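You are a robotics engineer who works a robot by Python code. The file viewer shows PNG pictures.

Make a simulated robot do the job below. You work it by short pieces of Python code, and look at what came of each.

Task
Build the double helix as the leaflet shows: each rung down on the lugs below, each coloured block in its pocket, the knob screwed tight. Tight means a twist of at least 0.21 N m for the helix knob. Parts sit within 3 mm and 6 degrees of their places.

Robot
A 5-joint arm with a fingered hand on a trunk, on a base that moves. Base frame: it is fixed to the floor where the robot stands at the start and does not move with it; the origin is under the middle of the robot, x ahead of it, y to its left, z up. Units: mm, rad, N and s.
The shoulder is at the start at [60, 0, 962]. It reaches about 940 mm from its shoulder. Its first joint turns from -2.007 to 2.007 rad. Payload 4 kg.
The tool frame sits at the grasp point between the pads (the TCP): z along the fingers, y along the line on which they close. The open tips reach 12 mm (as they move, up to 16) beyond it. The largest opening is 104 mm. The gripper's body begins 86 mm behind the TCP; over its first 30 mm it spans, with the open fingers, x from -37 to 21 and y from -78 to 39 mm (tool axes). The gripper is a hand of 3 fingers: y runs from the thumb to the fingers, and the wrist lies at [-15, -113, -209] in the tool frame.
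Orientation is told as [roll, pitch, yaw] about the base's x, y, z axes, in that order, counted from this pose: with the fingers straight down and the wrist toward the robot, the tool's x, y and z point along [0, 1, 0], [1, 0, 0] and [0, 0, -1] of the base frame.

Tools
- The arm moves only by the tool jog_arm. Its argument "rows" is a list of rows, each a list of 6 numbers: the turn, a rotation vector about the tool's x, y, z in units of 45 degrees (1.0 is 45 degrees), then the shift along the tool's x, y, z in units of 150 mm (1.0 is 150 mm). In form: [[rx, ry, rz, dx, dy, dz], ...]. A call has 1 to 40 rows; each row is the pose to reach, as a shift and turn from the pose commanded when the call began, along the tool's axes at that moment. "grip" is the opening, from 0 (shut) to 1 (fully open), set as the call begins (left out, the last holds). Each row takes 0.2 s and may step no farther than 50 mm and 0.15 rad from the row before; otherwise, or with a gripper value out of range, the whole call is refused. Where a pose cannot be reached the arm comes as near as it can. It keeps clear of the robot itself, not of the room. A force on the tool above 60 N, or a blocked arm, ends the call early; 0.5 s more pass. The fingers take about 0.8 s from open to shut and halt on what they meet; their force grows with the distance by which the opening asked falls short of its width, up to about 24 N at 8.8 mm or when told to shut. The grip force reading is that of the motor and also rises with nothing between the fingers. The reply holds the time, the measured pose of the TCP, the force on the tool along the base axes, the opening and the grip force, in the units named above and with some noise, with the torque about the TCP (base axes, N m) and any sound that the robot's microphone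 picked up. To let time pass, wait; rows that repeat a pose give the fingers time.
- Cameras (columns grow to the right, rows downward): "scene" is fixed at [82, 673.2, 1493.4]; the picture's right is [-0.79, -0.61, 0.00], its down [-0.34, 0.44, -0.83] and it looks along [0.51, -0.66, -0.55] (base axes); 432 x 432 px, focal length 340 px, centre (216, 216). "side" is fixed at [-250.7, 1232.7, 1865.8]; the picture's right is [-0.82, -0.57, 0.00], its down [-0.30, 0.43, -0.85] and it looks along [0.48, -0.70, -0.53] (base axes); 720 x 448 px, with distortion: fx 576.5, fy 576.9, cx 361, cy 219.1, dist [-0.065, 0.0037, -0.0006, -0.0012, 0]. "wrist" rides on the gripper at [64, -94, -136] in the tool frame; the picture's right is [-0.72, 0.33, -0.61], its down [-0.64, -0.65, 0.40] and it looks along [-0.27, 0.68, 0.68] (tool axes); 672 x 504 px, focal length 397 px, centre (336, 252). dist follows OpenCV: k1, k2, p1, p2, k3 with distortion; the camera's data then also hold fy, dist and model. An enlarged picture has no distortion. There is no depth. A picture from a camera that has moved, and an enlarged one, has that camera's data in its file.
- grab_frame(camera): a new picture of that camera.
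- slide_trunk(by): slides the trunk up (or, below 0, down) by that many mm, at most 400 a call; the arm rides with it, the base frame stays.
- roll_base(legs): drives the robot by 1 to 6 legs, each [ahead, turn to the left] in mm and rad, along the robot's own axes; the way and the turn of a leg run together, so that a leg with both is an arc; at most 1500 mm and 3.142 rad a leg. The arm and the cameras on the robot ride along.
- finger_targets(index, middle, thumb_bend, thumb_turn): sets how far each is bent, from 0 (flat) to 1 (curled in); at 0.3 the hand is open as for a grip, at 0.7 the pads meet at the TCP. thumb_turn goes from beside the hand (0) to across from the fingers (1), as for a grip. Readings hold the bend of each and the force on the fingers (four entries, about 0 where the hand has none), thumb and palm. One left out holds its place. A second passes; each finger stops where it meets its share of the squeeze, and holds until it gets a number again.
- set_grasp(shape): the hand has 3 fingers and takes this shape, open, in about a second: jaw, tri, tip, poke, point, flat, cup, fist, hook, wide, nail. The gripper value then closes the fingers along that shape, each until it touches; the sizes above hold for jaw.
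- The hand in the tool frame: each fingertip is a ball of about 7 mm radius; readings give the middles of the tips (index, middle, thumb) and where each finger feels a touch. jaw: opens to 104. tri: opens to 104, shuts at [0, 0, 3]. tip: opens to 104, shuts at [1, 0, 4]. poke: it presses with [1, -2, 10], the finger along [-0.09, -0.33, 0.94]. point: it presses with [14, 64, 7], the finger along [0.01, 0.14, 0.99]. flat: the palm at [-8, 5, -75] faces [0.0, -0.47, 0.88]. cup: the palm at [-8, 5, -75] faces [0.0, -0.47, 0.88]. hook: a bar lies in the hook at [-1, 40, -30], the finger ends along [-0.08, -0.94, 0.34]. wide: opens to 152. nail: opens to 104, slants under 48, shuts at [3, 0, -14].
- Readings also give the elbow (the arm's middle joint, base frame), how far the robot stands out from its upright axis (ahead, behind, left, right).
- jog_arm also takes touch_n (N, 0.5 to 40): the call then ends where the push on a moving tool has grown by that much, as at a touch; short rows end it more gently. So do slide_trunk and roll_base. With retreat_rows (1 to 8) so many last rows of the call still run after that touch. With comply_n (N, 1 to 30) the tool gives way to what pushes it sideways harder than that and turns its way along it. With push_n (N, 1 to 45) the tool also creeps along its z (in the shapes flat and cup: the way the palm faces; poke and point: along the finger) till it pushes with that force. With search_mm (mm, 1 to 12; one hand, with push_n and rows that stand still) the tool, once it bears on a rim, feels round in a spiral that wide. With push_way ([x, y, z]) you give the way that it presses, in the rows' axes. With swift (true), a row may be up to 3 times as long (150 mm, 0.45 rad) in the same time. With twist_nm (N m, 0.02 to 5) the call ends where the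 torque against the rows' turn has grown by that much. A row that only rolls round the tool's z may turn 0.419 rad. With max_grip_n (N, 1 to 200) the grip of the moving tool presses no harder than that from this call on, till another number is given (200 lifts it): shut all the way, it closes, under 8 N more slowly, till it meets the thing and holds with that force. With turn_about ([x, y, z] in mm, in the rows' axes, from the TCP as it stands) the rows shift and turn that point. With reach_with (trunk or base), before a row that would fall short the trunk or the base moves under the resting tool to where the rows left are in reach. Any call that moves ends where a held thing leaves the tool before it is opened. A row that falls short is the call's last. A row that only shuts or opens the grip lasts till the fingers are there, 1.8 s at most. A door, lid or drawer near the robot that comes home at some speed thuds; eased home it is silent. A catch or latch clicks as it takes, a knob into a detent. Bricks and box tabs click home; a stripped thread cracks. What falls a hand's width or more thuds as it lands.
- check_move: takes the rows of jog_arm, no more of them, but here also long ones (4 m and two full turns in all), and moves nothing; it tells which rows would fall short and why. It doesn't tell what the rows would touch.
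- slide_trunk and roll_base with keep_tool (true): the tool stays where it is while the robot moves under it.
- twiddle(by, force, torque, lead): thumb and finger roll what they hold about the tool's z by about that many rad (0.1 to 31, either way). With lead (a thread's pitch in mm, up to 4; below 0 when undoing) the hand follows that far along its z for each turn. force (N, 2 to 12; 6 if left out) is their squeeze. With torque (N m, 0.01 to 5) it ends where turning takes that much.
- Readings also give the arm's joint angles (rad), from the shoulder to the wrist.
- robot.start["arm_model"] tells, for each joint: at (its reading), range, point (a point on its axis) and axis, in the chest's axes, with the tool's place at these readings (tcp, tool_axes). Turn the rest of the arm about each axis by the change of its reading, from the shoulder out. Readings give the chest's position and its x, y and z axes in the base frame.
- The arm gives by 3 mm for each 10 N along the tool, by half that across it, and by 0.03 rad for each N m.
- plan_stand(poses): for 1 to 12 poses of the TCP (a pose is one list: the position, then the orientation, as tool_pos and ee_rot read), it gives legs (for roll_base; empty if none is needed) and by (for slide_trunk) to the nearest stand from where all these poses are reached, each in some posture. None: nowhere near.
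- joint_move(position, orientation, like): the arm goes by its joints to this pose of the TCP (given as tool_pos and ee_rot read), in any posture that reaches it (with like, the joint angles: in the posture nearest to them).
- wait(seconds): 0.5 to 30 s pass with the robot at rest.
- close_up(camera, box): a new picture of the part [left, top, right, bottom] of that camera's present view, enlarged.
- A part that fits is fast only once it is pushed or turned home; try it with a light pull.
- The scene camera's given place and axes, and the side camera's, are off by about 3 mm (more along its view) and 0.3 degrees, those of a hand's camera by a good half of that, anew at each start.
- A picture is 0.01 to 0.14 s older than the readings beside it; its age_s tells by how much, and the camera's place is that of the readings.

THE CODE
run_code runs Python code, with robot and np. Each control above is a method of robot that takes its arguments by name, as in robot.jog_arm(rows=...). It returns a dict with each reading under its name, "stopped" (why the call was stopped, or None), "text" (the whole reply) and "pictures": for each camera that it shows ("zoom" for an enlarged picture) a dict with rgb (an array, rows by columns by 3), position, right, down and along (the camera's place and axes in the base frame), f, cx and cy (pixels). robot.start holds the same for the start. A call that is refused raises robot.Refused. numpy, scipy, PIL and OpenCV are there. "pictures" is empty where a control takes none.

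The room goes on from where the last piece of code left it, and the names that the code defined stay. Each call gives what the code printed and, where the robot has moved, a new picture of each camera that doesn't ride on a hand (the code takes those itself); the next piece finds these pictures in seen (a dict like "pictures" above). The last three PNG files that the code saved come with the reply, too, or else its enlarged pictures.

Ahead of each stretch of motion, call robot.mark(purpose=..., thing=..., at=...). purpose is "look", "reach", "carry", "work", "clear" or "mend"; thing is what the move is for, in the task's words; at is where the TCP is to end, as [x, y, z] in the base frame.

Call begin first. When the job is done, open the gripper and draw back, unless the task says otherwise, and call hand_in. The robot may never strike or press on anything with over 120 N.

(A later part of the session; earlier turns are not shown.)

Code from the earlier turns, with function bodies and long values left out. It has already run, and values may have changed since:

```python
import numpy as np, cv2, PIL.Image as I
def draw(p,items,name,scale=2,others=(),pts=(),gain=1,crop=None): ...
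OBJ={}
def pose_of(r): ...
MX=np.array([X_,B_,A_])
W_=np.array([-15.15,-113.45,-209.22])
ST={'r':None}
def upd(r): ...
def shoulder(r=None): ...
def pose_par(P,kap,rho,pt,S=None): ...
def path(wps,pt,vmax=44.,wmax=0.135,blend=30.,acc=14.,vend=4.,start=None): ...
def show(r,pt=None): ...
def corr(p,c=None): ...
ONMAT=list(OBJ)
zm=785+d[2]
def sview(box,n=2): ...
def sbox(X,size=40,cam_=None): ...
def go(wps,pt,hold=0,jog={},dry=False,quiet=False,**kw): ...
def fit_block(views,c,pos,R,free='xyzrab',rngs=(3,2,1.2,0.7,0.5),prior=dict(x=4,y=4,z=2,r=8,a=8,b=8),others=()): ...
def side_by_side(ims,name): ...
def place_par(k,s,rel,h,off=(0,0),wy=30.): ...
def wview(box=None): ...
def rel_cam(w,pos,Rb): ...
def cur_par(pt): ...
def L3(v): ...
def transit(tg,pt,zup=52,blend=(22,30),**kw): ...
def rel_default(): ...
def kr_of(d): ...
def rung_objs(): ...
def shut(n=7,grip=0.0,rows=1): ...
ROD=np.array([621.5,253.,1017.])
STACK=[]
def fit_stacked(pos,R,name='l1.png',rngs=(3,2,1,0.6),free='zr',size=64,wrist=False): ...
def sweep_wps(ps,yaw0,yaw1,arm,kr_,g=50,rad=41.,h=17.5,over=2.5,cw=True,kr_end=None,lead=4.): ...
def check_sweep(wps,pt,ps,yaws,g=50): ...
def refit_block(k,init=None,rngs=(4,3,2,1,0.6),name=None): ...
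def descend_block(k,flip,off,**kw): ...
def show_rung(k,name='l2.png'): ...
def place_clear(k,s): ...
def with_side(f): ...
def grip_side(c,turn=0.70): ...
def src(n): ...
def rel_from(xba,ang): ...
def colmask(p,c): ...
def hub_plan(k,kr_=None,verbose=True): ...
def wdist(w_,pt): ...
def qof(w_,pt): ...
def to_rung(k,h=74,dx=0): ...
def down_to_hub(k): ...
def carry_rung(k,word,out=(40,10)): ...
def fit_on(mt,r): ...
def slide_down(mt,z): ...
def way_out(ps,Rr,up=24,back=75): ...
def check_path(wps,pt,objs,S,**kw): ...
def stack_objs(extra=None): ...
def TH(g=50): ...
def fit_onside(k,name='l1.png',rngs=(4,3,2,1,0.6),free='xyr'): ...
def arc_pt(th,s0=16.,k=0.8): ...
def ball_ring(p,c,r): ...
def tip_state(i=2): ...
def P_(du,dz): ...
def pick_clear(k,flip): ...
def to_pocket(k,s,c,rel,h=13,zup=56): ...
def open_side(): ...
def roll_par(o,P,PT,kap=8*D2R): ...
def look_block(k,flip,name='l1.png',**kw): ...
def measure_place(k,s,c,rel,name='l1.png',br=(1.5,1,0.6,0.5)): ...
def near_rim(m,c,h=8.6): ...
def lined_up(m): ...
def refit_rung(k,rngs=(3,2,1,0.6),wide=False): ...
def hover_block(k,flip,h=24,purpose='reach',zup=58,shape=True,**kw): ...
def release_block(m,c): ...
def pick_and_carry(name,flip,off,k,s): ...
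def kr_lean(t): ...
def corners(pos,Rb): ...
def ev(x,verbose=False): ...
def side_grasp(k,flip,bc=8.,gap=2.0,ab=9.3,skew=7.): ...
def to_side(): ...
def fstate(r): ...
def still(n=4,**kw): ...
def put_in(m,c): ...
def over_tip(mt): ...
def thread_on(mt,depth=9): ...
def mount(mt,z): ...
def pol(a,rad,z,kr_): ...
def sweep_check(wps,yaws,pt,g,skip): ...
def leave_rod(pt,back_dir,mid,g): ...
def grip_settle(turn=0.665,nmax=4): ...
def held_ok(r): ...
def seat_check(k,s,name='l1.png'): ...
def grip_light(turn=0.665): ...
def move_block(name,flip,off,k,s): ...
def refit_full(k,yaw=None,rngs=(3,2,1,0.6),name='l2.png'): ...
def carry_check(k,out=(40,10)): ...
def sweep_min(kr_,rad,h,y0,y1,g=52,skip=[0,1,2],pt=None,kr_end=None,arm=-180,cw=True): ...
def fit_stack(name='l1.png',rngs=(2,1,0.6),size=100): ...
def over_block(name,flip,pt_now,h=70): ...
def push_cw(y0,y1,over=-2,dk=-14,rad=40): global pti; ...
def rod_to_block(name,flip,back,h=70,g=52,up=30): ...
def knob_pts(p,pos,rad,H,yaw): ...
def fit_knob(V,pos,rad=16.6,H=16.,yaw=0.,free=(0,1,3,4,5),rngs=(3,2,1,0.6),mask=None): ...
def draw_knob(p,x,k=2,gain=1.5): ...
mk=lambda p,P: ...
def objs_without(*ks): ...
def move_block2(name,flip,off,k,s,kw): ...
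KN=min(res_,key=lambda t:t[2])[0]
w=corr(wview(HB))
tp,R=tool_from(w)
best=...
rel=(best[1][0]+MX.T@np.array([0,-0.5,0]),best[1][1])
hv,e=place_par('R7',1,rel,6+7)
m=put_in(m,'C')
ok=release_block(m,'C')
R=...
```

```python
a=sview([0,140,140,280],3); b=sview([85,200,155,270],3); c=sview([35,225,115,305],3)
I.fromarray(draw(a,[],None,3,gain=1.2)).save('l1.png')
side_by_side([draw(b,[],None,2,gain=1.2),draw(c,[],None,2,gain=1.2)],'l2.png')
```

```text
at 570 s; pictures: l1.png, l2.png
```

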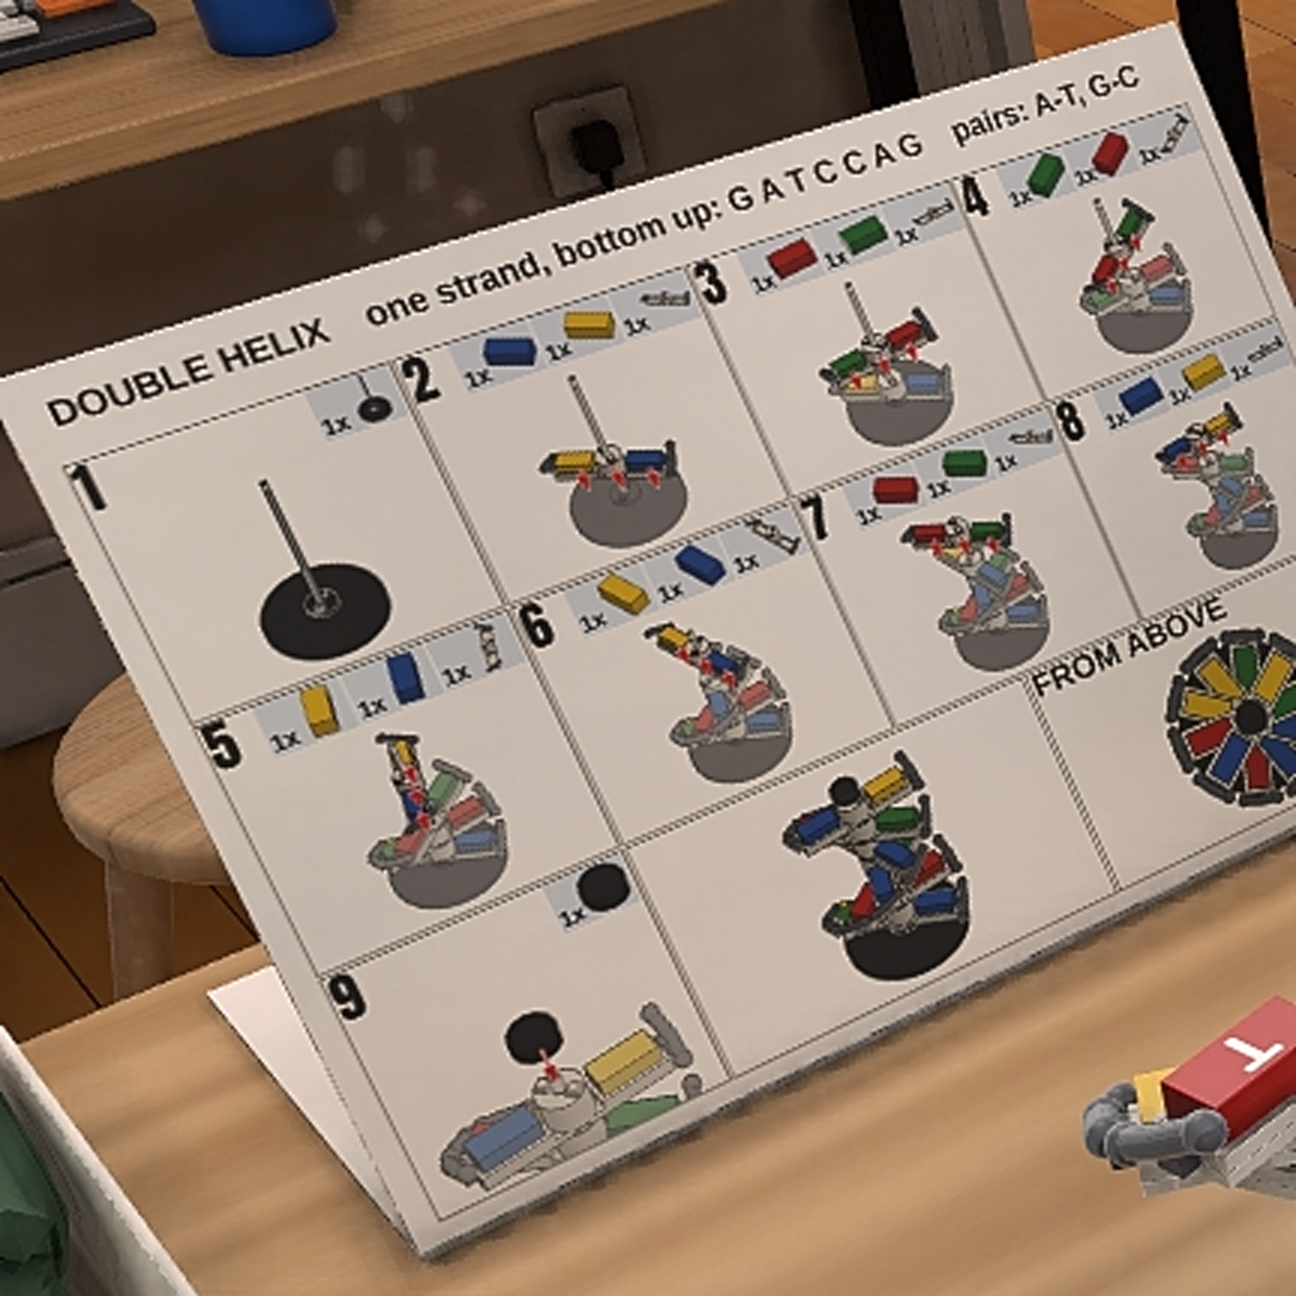

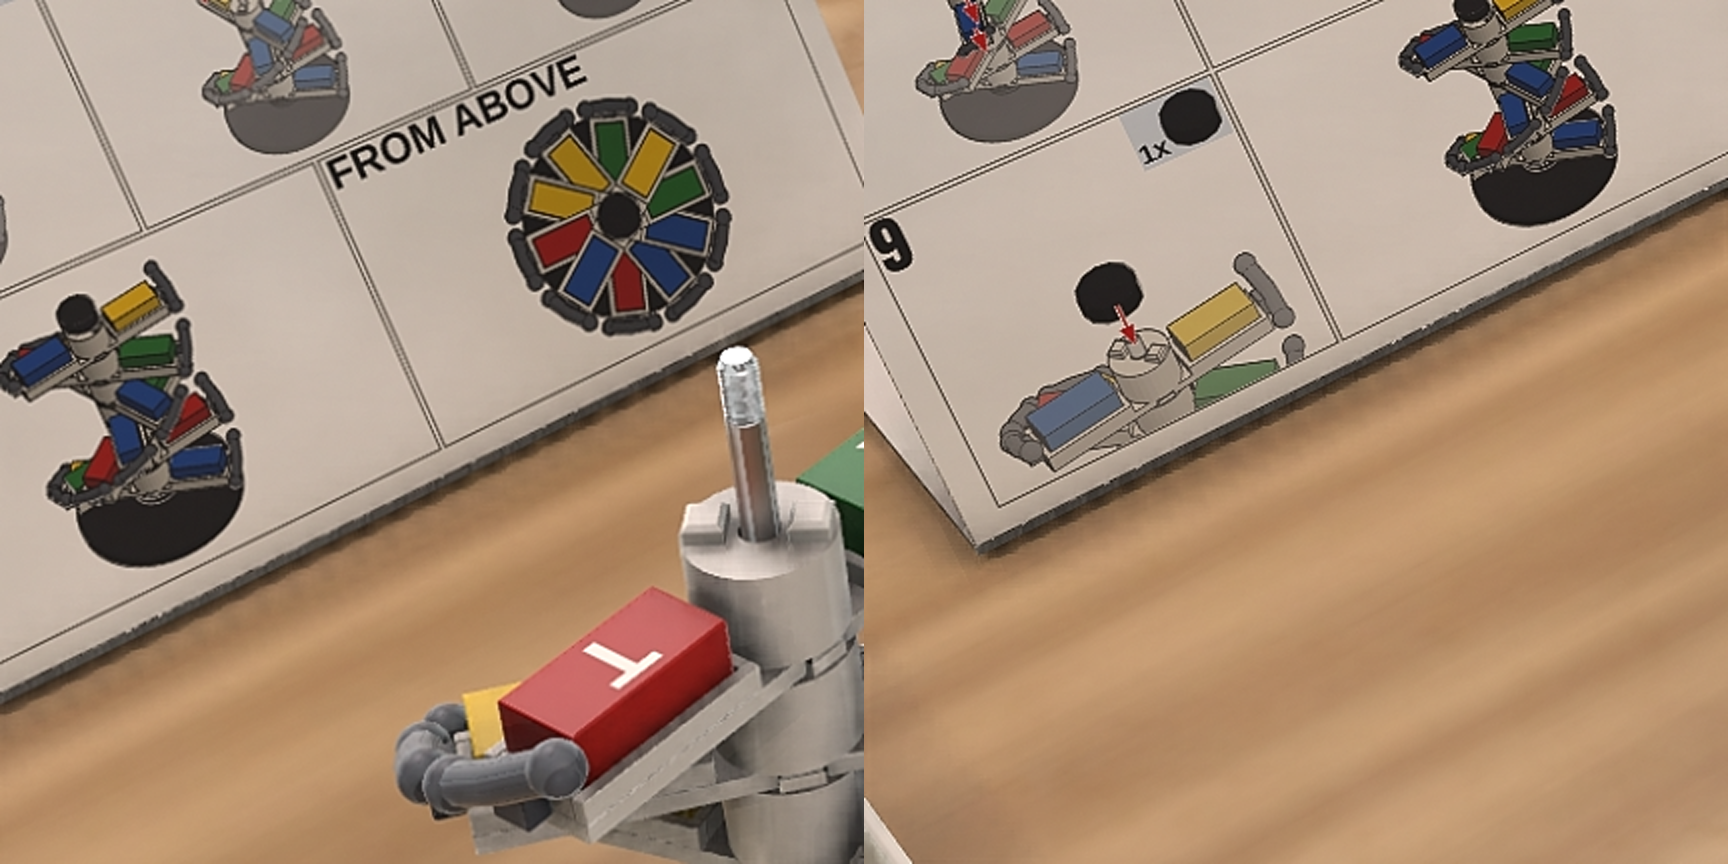

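```python
r=down_to_hub('R7')
if not r['stopped']:
    r=shut(7); refit_full('R7',rngs=(2,1,0.6),name=None); print(r.get('touch'))
    w_,wd=carry_check('R7',out=(-10,40))
    assert w_>8 and wd>272 and 21<r['opening']<25 and r['grip_force']>6
    mt=carry_rung('R7','seventh rung',out=(-10,40))
```

```text
t 570.8 tcp [ 710.8 -141.8  865. ] F [0.0, 0.2, 0.2] ff [0.0, 0.1, 0.0, 0.0, 0.0, 0.1] tips [[-0.5, 56.5, 3.1], [-9.1, -4.2, -47.1], [1.3, -57.9, 0.9]] | stopped: None | []
t 573.6 tcp [ 710.  -143.3  810.9] F [0.4, -0.5, -0.9] pt [ 710.9 -141.6  808.2] ff [0.0, 0.0, 0.0, 0.0, 0.0, 0.1] tips [[-0.6, 29.6, 4.0], [-9.1, -4.2, -47.1], [0.0, -30.8, 2.8]] | stopped: None | ["joints allow a turn about the tool's z of: [0.0, 0.0]"]
   off aim [ 0.86 -1.83  1.02] meas-cmd [-0.07 -0.95  0.25] joints [ 1.4 -0.3  1.  -2.5 -2.7] last dq [ -0.  47. -34. -12.   0.]
t 575.1 tcp [ 709.9 -143.3  810.9] F [-0.28, -0.05, 0.03] ff [6.2, 0.0, 0.0, 0.0, 6.1, 0.0] tips [[-0.1, 20.3, 4.2], [-10.0, -4.2, -50.6], [0.5, -21.9, 2.8]] | stopped: None | ['touch: [[-0.4, 14.7, 2.7], -, [1.0, -15.8, 4.5]]', "joints allow a turn about the tool's z of: [0.0, 0.0]"]
opening 25.3 grip 7.3
R7 [ 711.15 -140.85  787.67] yaw 92.3 n 141 med 0.10
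[[-0.4, 14.7, 2.7], None, [1.0, -15.8, 4.5]]
least gap to rod/stack 22.4, least wrist distance 380
Traceback (most recent call last):
  File "code241", line 5, in <module>
    assert w_>8 and wd>272 and 21<r['opening']<25 and r['grip_force']>6
           ^^^^^^^^^^^^^^^^^^^^^^^^^^^^^^^^^^^^^^^^^^^^^^^^^^^^^^^^^^^^
AssertionError
at 575 s; pictures: scene, side, 5530_zoom.png, 5531_zoom.png, 5532_zoom.png
```

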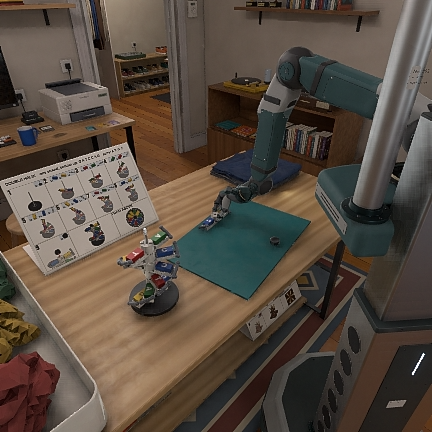

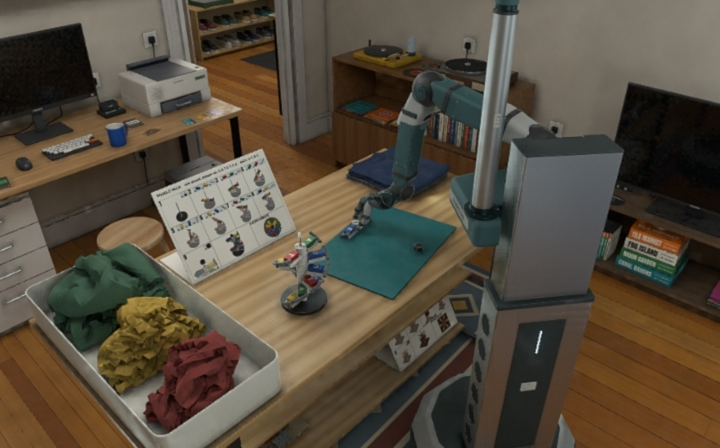

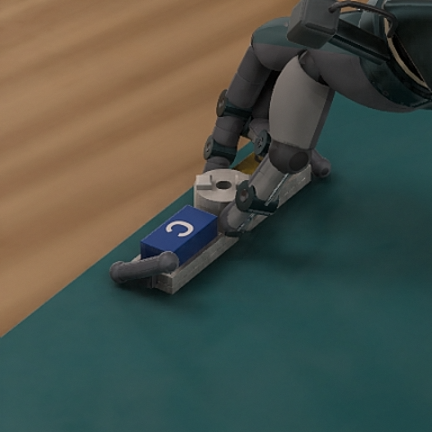

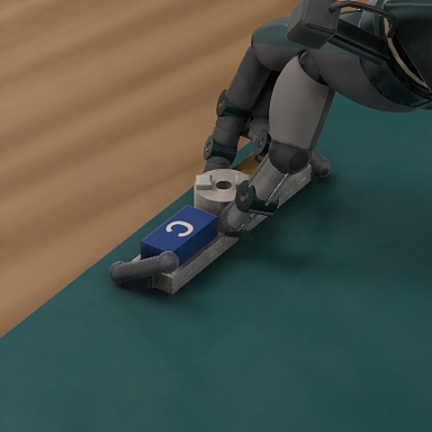

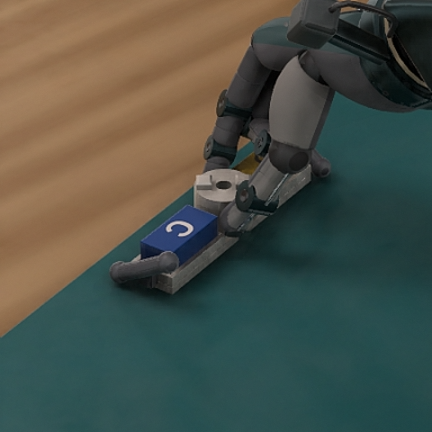

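```python
w=corr(wview([150,200,480,448])); s_=corr(sview(sbox(OBJ['R7'][1]+[0,0,15],36),3))
side_by_side([draw(w,[],None,1,gain=1.4),draw(s_,[],None,1.17,gain=1.5)],'l1.png')
p,R=pose_of(ST['r']); o=OBJ['R7']
for t in (ST['r']['touch'][0],ST['r']['touch'][2]):
    q=o[2].T@(p+R@np.array(t)-o[1]); print(q.round(1),np.hypot(*q[:2]).round(1))
```

```text
[-11.  -10.6  20.7] 15.3
[10.1 11.5 19.8] 15.3
at 575 s; pictures: l1.png
```

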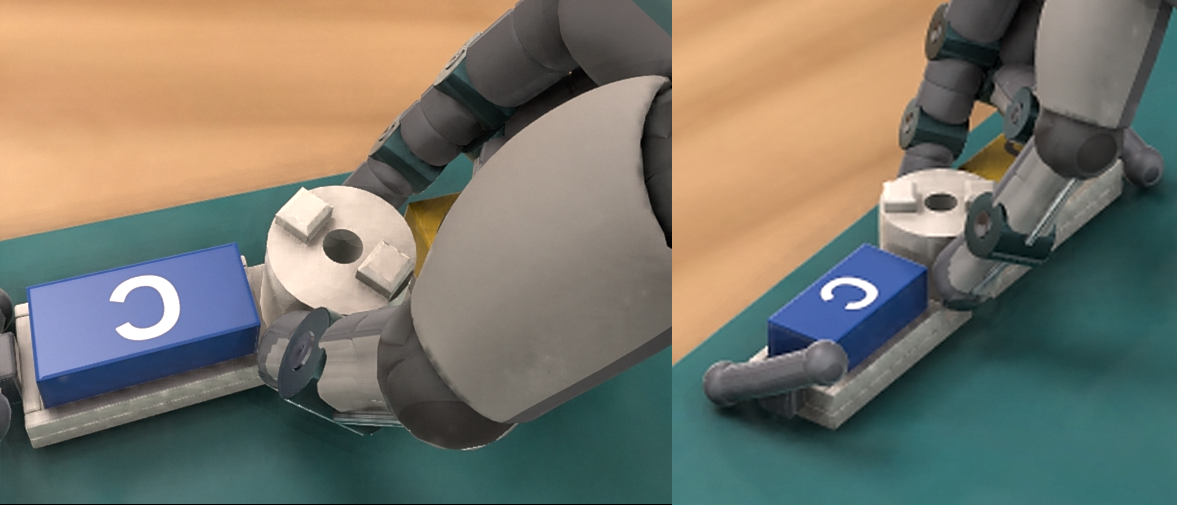

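```python
mt=carry_rung('R7','seventh rung',out=(-10,40))
```

```text
in hand [-9.8  0.2 21.4]
t 579.8 tcp [ 622.1  250.  1049.1] F [-0.1, 0.2, -0.8] pt [ 621.7  251.9 1046.4] ff [6.2, 0.0, 0.0, 0.1, 6.2, 0.1] tips [[-0.1, 20.3, 4.2], [-9.2, -2.6, -59.3], [-0.2, -21.6, 3.2]] | stopped: None | ['touch: [[-0.9, 15.1, 4.5], -, [1.5, -16.4, 4.4]]', "joints allow a turn about the tool's z of: [0.0, 0.0]"]
   off aim [-0.24 -0.35 -0.46] meas-cmd [-0.29 -0.43 -0.06] joints [ 0.3 -0.7  3.7 -5.7  0.8] last dq [ -8.  32. -16. -16.  -0.]
hole bottom - rod top [-0.47 -0.82  9.45] lean x 0.17 y -0.12 yaw 129.1 rod [621.99 252.25] cam shift [-0.41 -0.9   0.07] in hand [-10.    0.1  21.3]
   fits [(111, 0.09), (31, 0.07), (136, 0.1), (118, 0.08)] rod []
at 580 s; pictures: scene, side, l1.png
```

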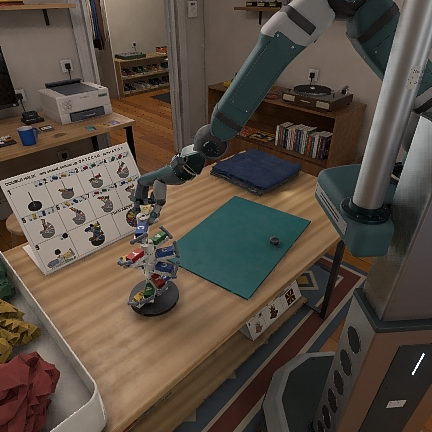

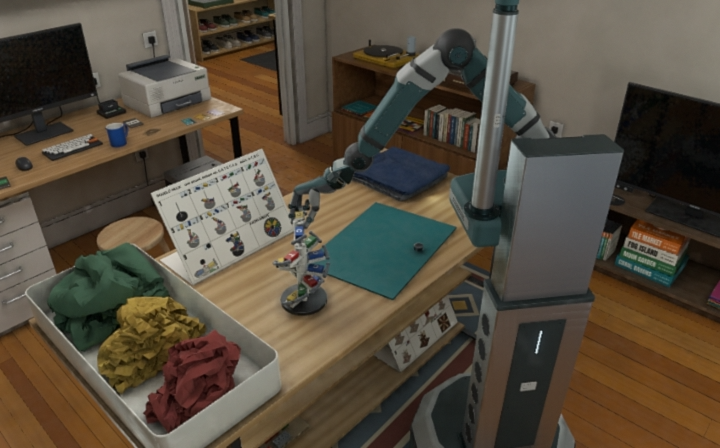

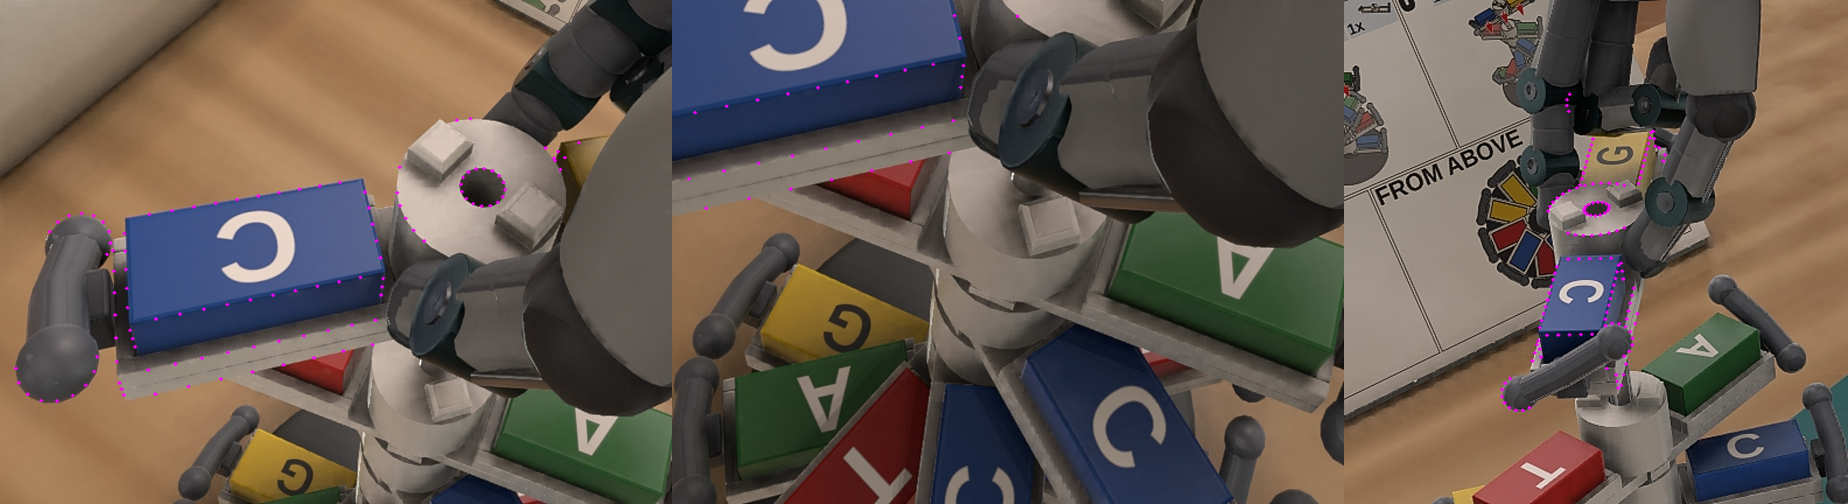

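```python
mt,ps,Rr=mount(mt,973.2)
```

```text
t 581.1 tcp [ 622.8  249.5 1042. ] F [0.0, 0.4, -0.9] pt [ 622.9  251.5 1018.6] ff [6.1, 0.0, 0.0, 0.0, 6.1, 0.1] tips [[-0.1, 20.3, 4.2], [-9.2, -2.6, -59.3], [-0.2, -21.6, 3.2]] | stopped: None | ['touch: [[-0.7, 15.7, 3.3], -, [0.8, -16.4, 4.2]]', "joints allow a turn about the tool's z of: [0.0, 0.0]"]
   off aim [-0.03 -1.81 -0.01] meas-cmd [-0.02 -1.87  0.03] joints [ 2.2 -2.2  4.2 -1.6 -0.2] last dq [  0.  17.  -8. -10.  -7.]
hole bottom - rod top [ 1.78 -0.35  2.26] lean x 0.06 y 0.34 yaw 129.4 rod [621.99 252.25] cam shift [-0.09 -0.32 -0.05] in hand [-10.    0.3  21.5]
   fits [(112, 0.09), (30, 0.07), (144, 0.1), (132, 0.1)] rod []
OFF CENTRE
at 581 s; pictures: scene, side, 5602_zoom.png, 5603_zoom.png, 5604_zoom.png
```

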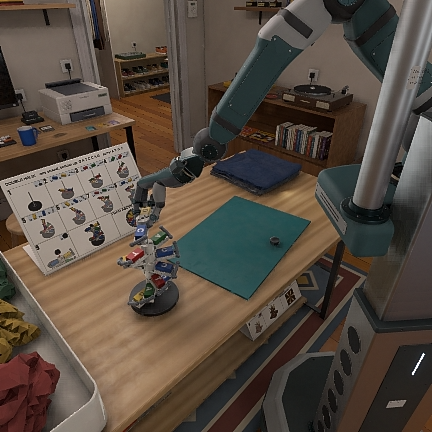

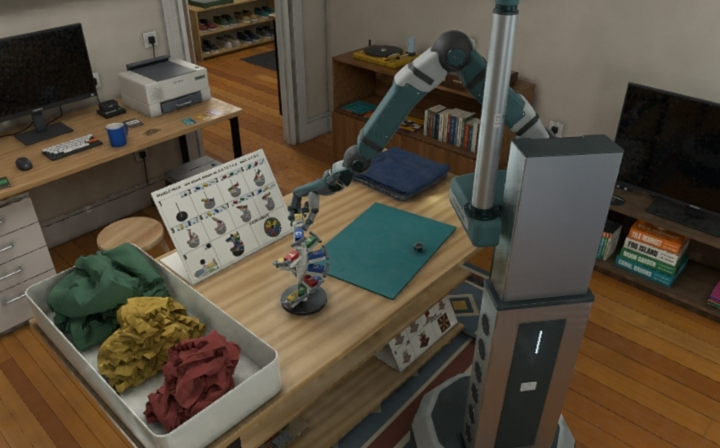

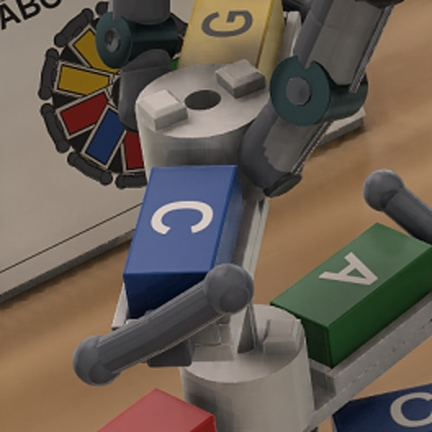

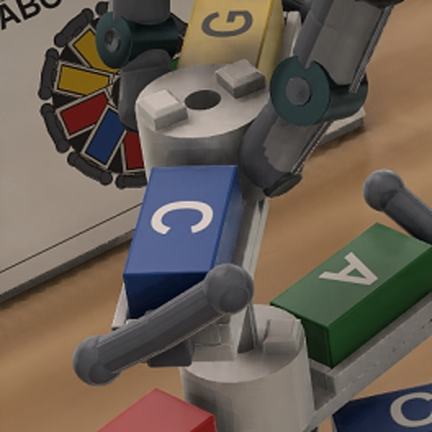

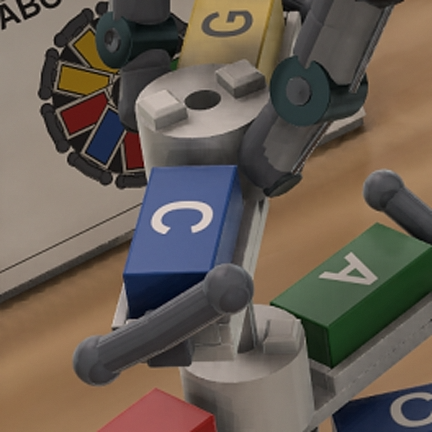

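```python
mt=thread_on(mt)
if mt['pos'][2]<ROD[2]-5:
    ps,Rr=slide_down(mt,973.2)
```

```text
t 582.2 tcp [ 621.4  251.5 1030.3] F [-0.3, 0.4, -0.6] pt [ 621.7  253.6 1006.7] ff [6.5, 0.0, 0.1, 0.0, 6.2, 0.1] tips [[-0.1, 20.3, 4.2], [-9.2, -2.6, -59.3], [-0.7, -20.2, 3.2]] | stopped: None | ['touch: [[-0.9, 15.5, 4.2], -, [-0.5, -15.9, 4.3]]', "joints allow a turn about the tool's z of: [0.0, 0.0]"]
   off aim [ 0.37 -0.17 -0.41] meas-cmd [ 0.82  0.   -0.23] joints [ 0.9  1.8 -1.3 -1.8  3.6] last dq [ -0.  13.  -2. -11.   0.]
hole bottom - rod top [-0.02  0.28 -9.08] lean x -0.72 y 0.58 yaw 132.1 rod [621.99 252.25] cam shift [-0.26 -0.42 -0.13] in hand [-10.5   0.7  21.7]
   fits [(87, 0.1), (23, 0.21), (142, 0.15), (130, 0.13)] rod []
t 584.5 tcp [622.3 251.5 997. ] F [0.7, -0.5, -0.5] pt [623.  253.3 973. ] ff [6.6, 0.1, 0.0, 0.0, 6.3, 0.1] tips [[-0.1, 20.3, 4.2], [-9.2, -2.6, -59.3], [0.6, -21.1, 3.2]] | stopped: None | ['touch: [[-1.1, 14.5, 2.9], -, [1.6, -15.7, 3.9]]', "joints allow a turn about the tool's z of: [0.0, 0.0]"]
   off aim [1.69 0.28 0.54] meas-cmd [1.18 0.11 0.68] joints [ 1.   0.1 -2.6  1.8  3. ] last dq [-0. 12. -3. -9.  0.]
rung on the rod: bottom z 973.69 yaw 129.2 xy [622.03 252.3 ] n 130 med 0.12
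at 584 s; pictures: scene, side, l2.png, l1.png
```

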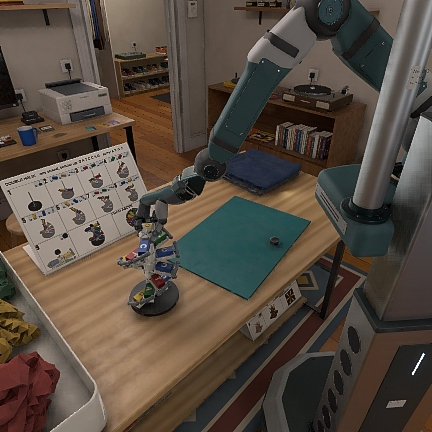

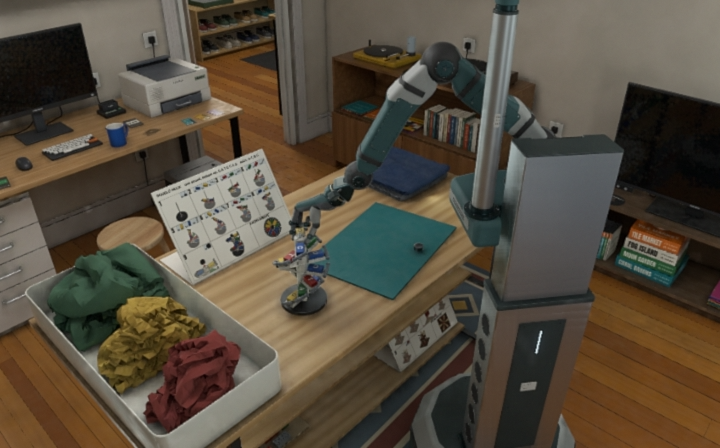

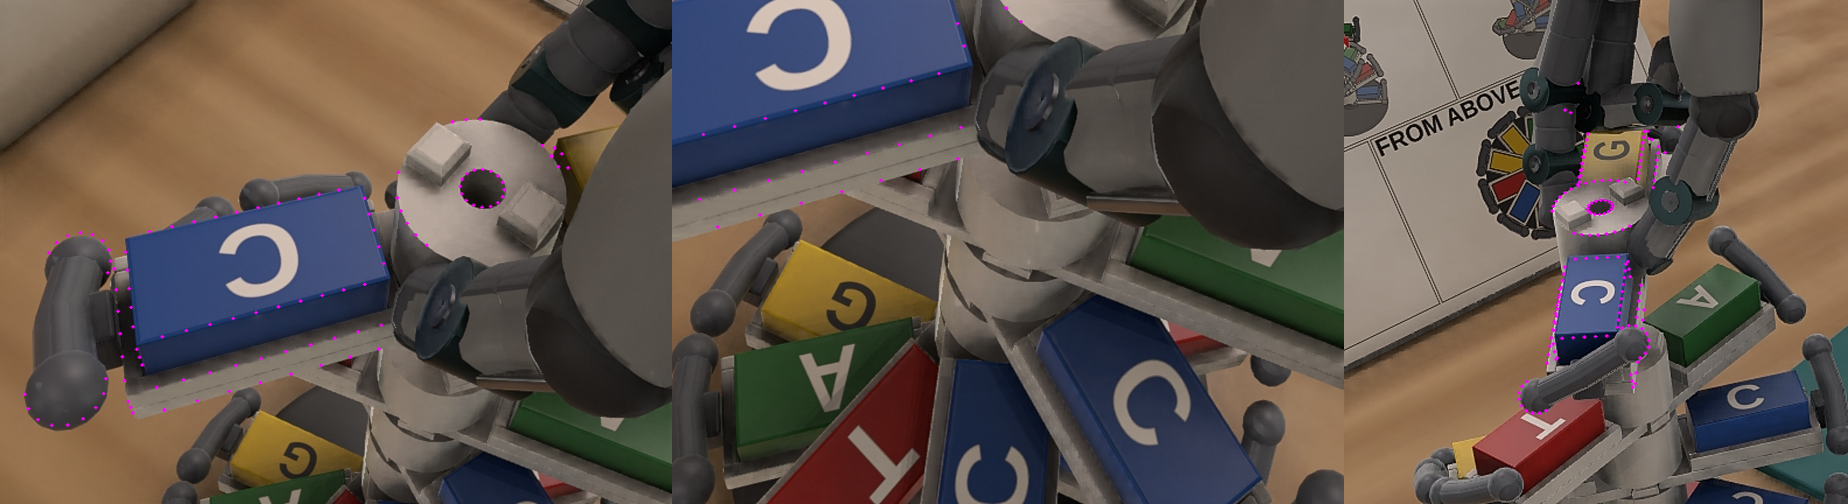

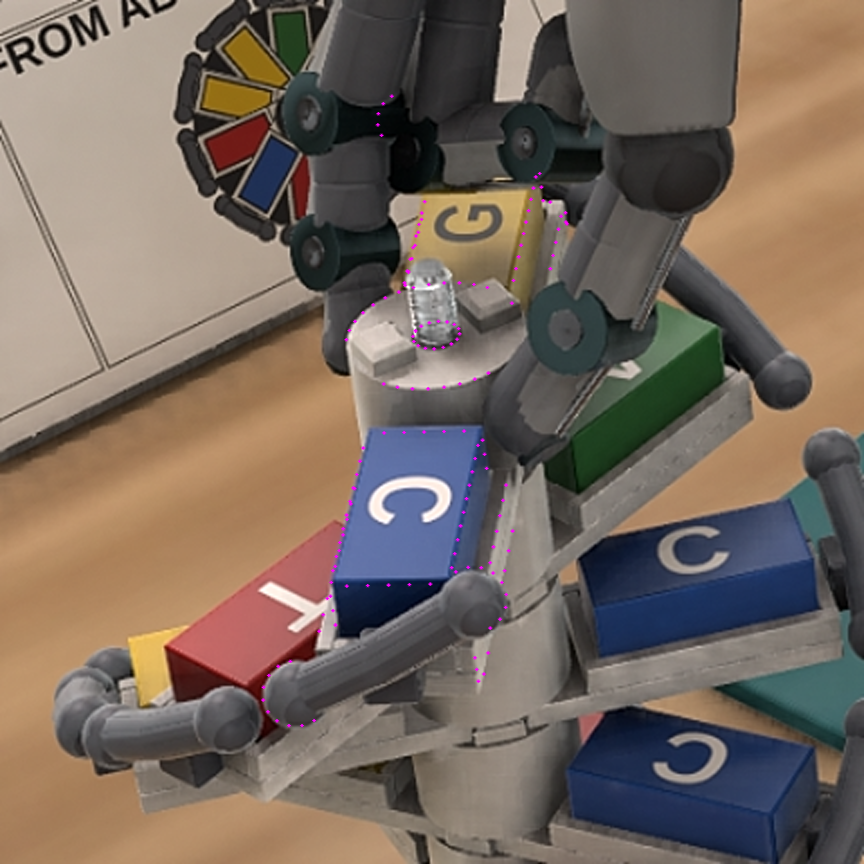

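```python
robot.mark(purpose='clear',thing='seventh rung',at=L3(np.array(ST['r']['tool_pos'])+[0,0,45]))
r=upd(robot.jog_arm(rows=[[0]*6],grip=0.45,max_grip_n=200)); show(r)
ps,Rr=fit_stacked(ps,Rr,name=None); STACK.append(('full',ps,Rr)); fit_stack(size=115)
kv=kr_of([0,0,1]); print(np.degrees(kv))
PK=np.array([0.3,-0.8,3.5]); KH=12.3
Pk=np.r_[KN[:2],zm+KH]
cur=cur_par(PK); a=cur.copy(); a[2]+=32; b=a.copy(); b[:3]+=[-35,-60,22]; d=np.r_[Pk[:2]+[10,25],zm+110,kv]; e=np.r_[Pk+[0,0,24],kv]
wps=[a,b,d,e]; bl=[12,35,40]
print(check_path(wps,PK,{**stack_objs(),**rung_objs()},TH(47),blend=bl),[int(wdist(w_,PK)) for w_ in wps+[np.r_[Pk,kv]]],qof(e,PK).round(2),qof(d,PK).round(2))
```

```text
t 585.6 tcp [622.2 251.6 997.1] F [0.03, 0.07, -0.39] ff [0.1, 0.0, 0.0, 0.0, 0.0, 0.0] tips [[-0.5, 30.2, 3.8], [-9.0, -3.1, -48.8], [-0.4, -31.0, 2.3]] | stopped: None | ["joints allow a turn about the tool's z of: [0.0, 0.0]"]
rung on the rod: bottom z 973.35 yaw 129.1 xy [622.09 252.38] n 146 med 0.09
rung 1 z 806.64 (step 0.00) yaw 91.6 off nominal -0.4 n 63 med 0.15
rung 2 z 834.84 (step 28.20) yaw 126.4 off nominal -1.6 n 75 med 0.10
rung 3 z 862.79 (step 27.96) yaw 162.3 off nominal -1.7 n 82 med 0.10
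rung 4 z 889.51 (step 26.71) yaw 19.4 off nominal -0.6 n 100 med 0.13
rung 5 z 917.71 (step 28.20) yaw 56.9 off nominal 0.9 n 103 med 0.13
rung 6 z 946.19 (step 28.48) yaw 93.6 off nominal 1.6 n 88 med 0.17
rung 7 z 973.49 (step 27.31) yaw 129.1 off nominal 1.1 n 174 med 0.17
[3.70004177e+01 1.83180008e-19]
{'s6': (6.6, 0, 0, 68), 'knob': (17.4, 18, 67, 68), 's5': (23.8, 0, 0, 68), 's4': (50.7, 0, 0, 68)} [459, 393, 264, 302, 319] [-0.75  1.06  2.46 -1.03  0.  ] [-0.82  0.77  2.58 -0.85  0.  ]
at 586 s; pictures: scene, side, l1.png
```

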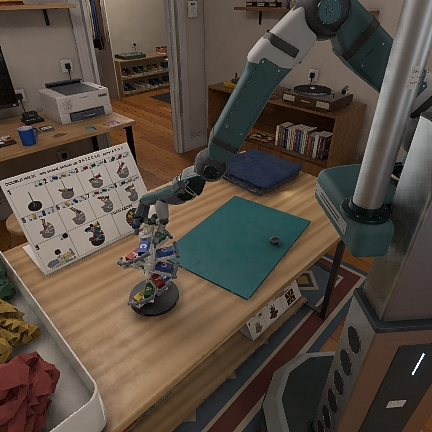

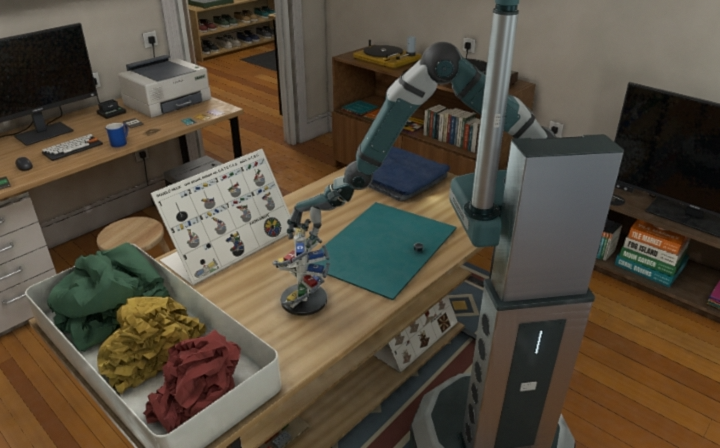

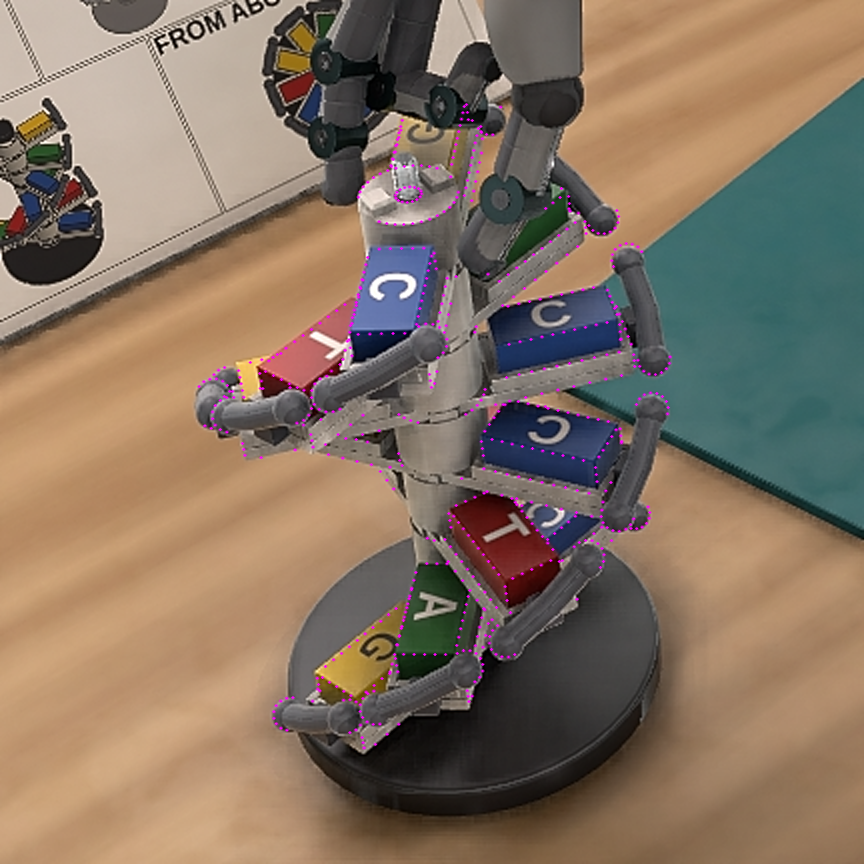

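```python
d=np.r_[Pk[:2]+[40,50],zm+105,kv]; e0=np.r_[Pk+[0,0,50],kv]
wps=[a,b,d,e]; bl=[12,35,45]
pp=path(wps,PK,start=cur,blend=bl,vmax=10); print(min(np.linalg.norm(p+R@W_-shoulder()) for p,R in pp))
c=check_path(wps,PK,{**stack_objs(),**rung_objs()},TH(47),blend=bl); print(c)
assert min(v[0] for v in c.values())>4
robot.mark(purpose='reach',thing='helix knob',at=L3(Pk+[0,0,3.5]))
r=go(wps,PK,blend=bl,vmax=40,acc=9)
wk=corr(wview([200,190,440,370])); pk2=corr(sview(sbox(np.array([471,-152,zm+18]),40),3))
x,n,md=fit_knob([wk,pk2],KN[:3],*KN[3:],free=(0,1,5),rngs=(3,2,1,0.6)); print(x.round(2),n,md)
side_by_side([draw_knob(wk,x,1,1.8),draw_knob(pk2,x,1.17)],'l1.png')
```

```text
293.8206709806095
{'s6': (6.6, 0, 0, 67), 'knob': (17.4, 18, 66, 67), 's5': (23.8, 0, 0, 67), 's4': (50.7, 0, 0, 67)}
t 589.9 tcp [ 472.2 -151.4  828.6] F [0.5, 0.5, 0.9] pt [ 471.4 -151.   825.1] ff [0.0, 0.1, 0.0, 0.0, 0.1, 0.1] tips [[-0.5, 30.2, 3.8], [-9.0, -4.0, -47.8], [-0.4, -31.0, 2.3]] | stopped: None | ["joints allow a turn about the tool's z of: [0.0, 0.0]"]
   off aim [0.83 0.75 1.13] meas-cmd [0.41 0.89 1.26] joints [-2.1 -5.4  1.7  4.9  4. ] last dq [ 29.  53. -11. -43.   0.]
[ 470.64 -151.78  792.05   15.95   13.19   32.07] 77 0.06795179297916705
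at 590 s; pictures: scene, side, l1.png
```

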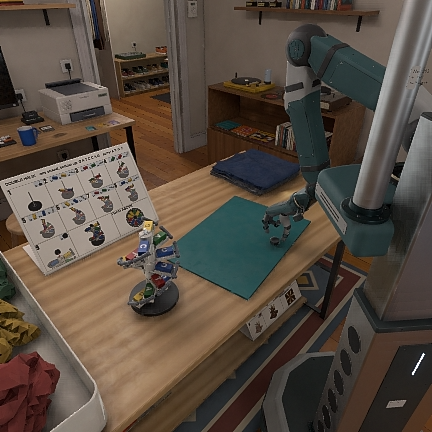

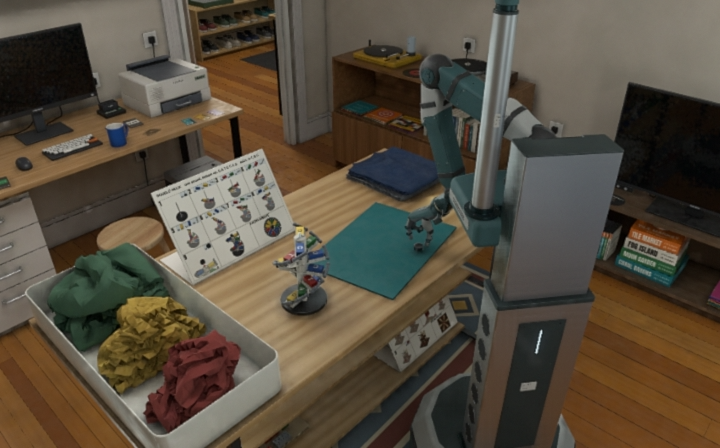

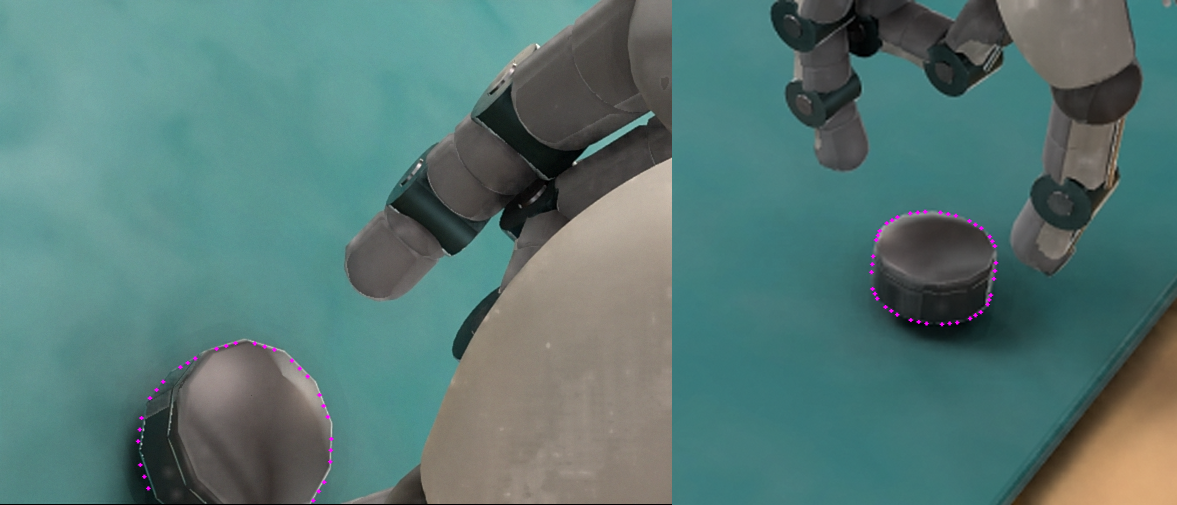

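```python
xw,n,md=fit_knob([wk],KN[:3],*KN[3:],free=(0,1,5),rngs=(2,1,0.6)); print(xw.round(2))
Pk=np.r_[(xw[:2]+x[:2])/2,zm+KH]
r=go([np.r_[Pk+[0,0,8],kv],np.r_[Pk-[0.2,0.3,0.3],kv]],PK,blend=3,vmax=9,vend=2,jog=dict(touch_n=2.5))
if not r['stopped']:
    r=shut(6); print(r.get('touch'))
    wk=corr(wview([230,170,440,328])); pk2=corr(sview(sbox(np.array([471,-152,zm+14]),30),3))
    side_by_side([draw_knob(wk,x,1,1.8),draw_knob(pk2,x,1.17)],'l1.png')
```

```text
[ 471.15 -151.94  792.05   15.95   13.19   33.47]
t 591.3 tcp [ 470.9 -152.8  804.2] F [-0.2, 0.3, 0.8] pt [ 470.1 -152.4  800.7] ff [0.0, 0.0, 0.1, 0.0, 0.0, 0.1] tips [[-0.5, 30.2, 3.8], [-9.0, -4.0, -47.8], [-0.4, -31.0, 2.3]] | stopped: None | ["joints allow a turn about the tool's z of: [0.0, 0.0]"]
   off aim [-0.57 -0.27  1.03] meas-cmd [-0.5  -0.19  1.04] joints [ 0.5 -3.5  3.4  1.  -0.5] last dq [  1.  40. -26. -14.   0.]
t 592.8 tcp [ 471.  -152.7  804.3] F [-0.12, -0.01, -0.01] ff [5.1, 0.0, 0.1, 0.0, 5.2, 0.0] tips [[-0.1, 19.3, 4.5], [-8.7, -3.5, -52.9], [-0.4, -21.6, 2.8]] | stopped: None | ['touch: [[1.0, 15.1, 4.3], -, [-1.5, -15.9, 3.4]]', "joints allow a turn about the tool's z of: [0.0, 0.0]"]
opening 25.9 grip 6.3
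[[1.0, 15.1, 4.3], None, [-1.5, -15.9, 3.4]]
at 593 s; pictures: scene, side, l1.png
```

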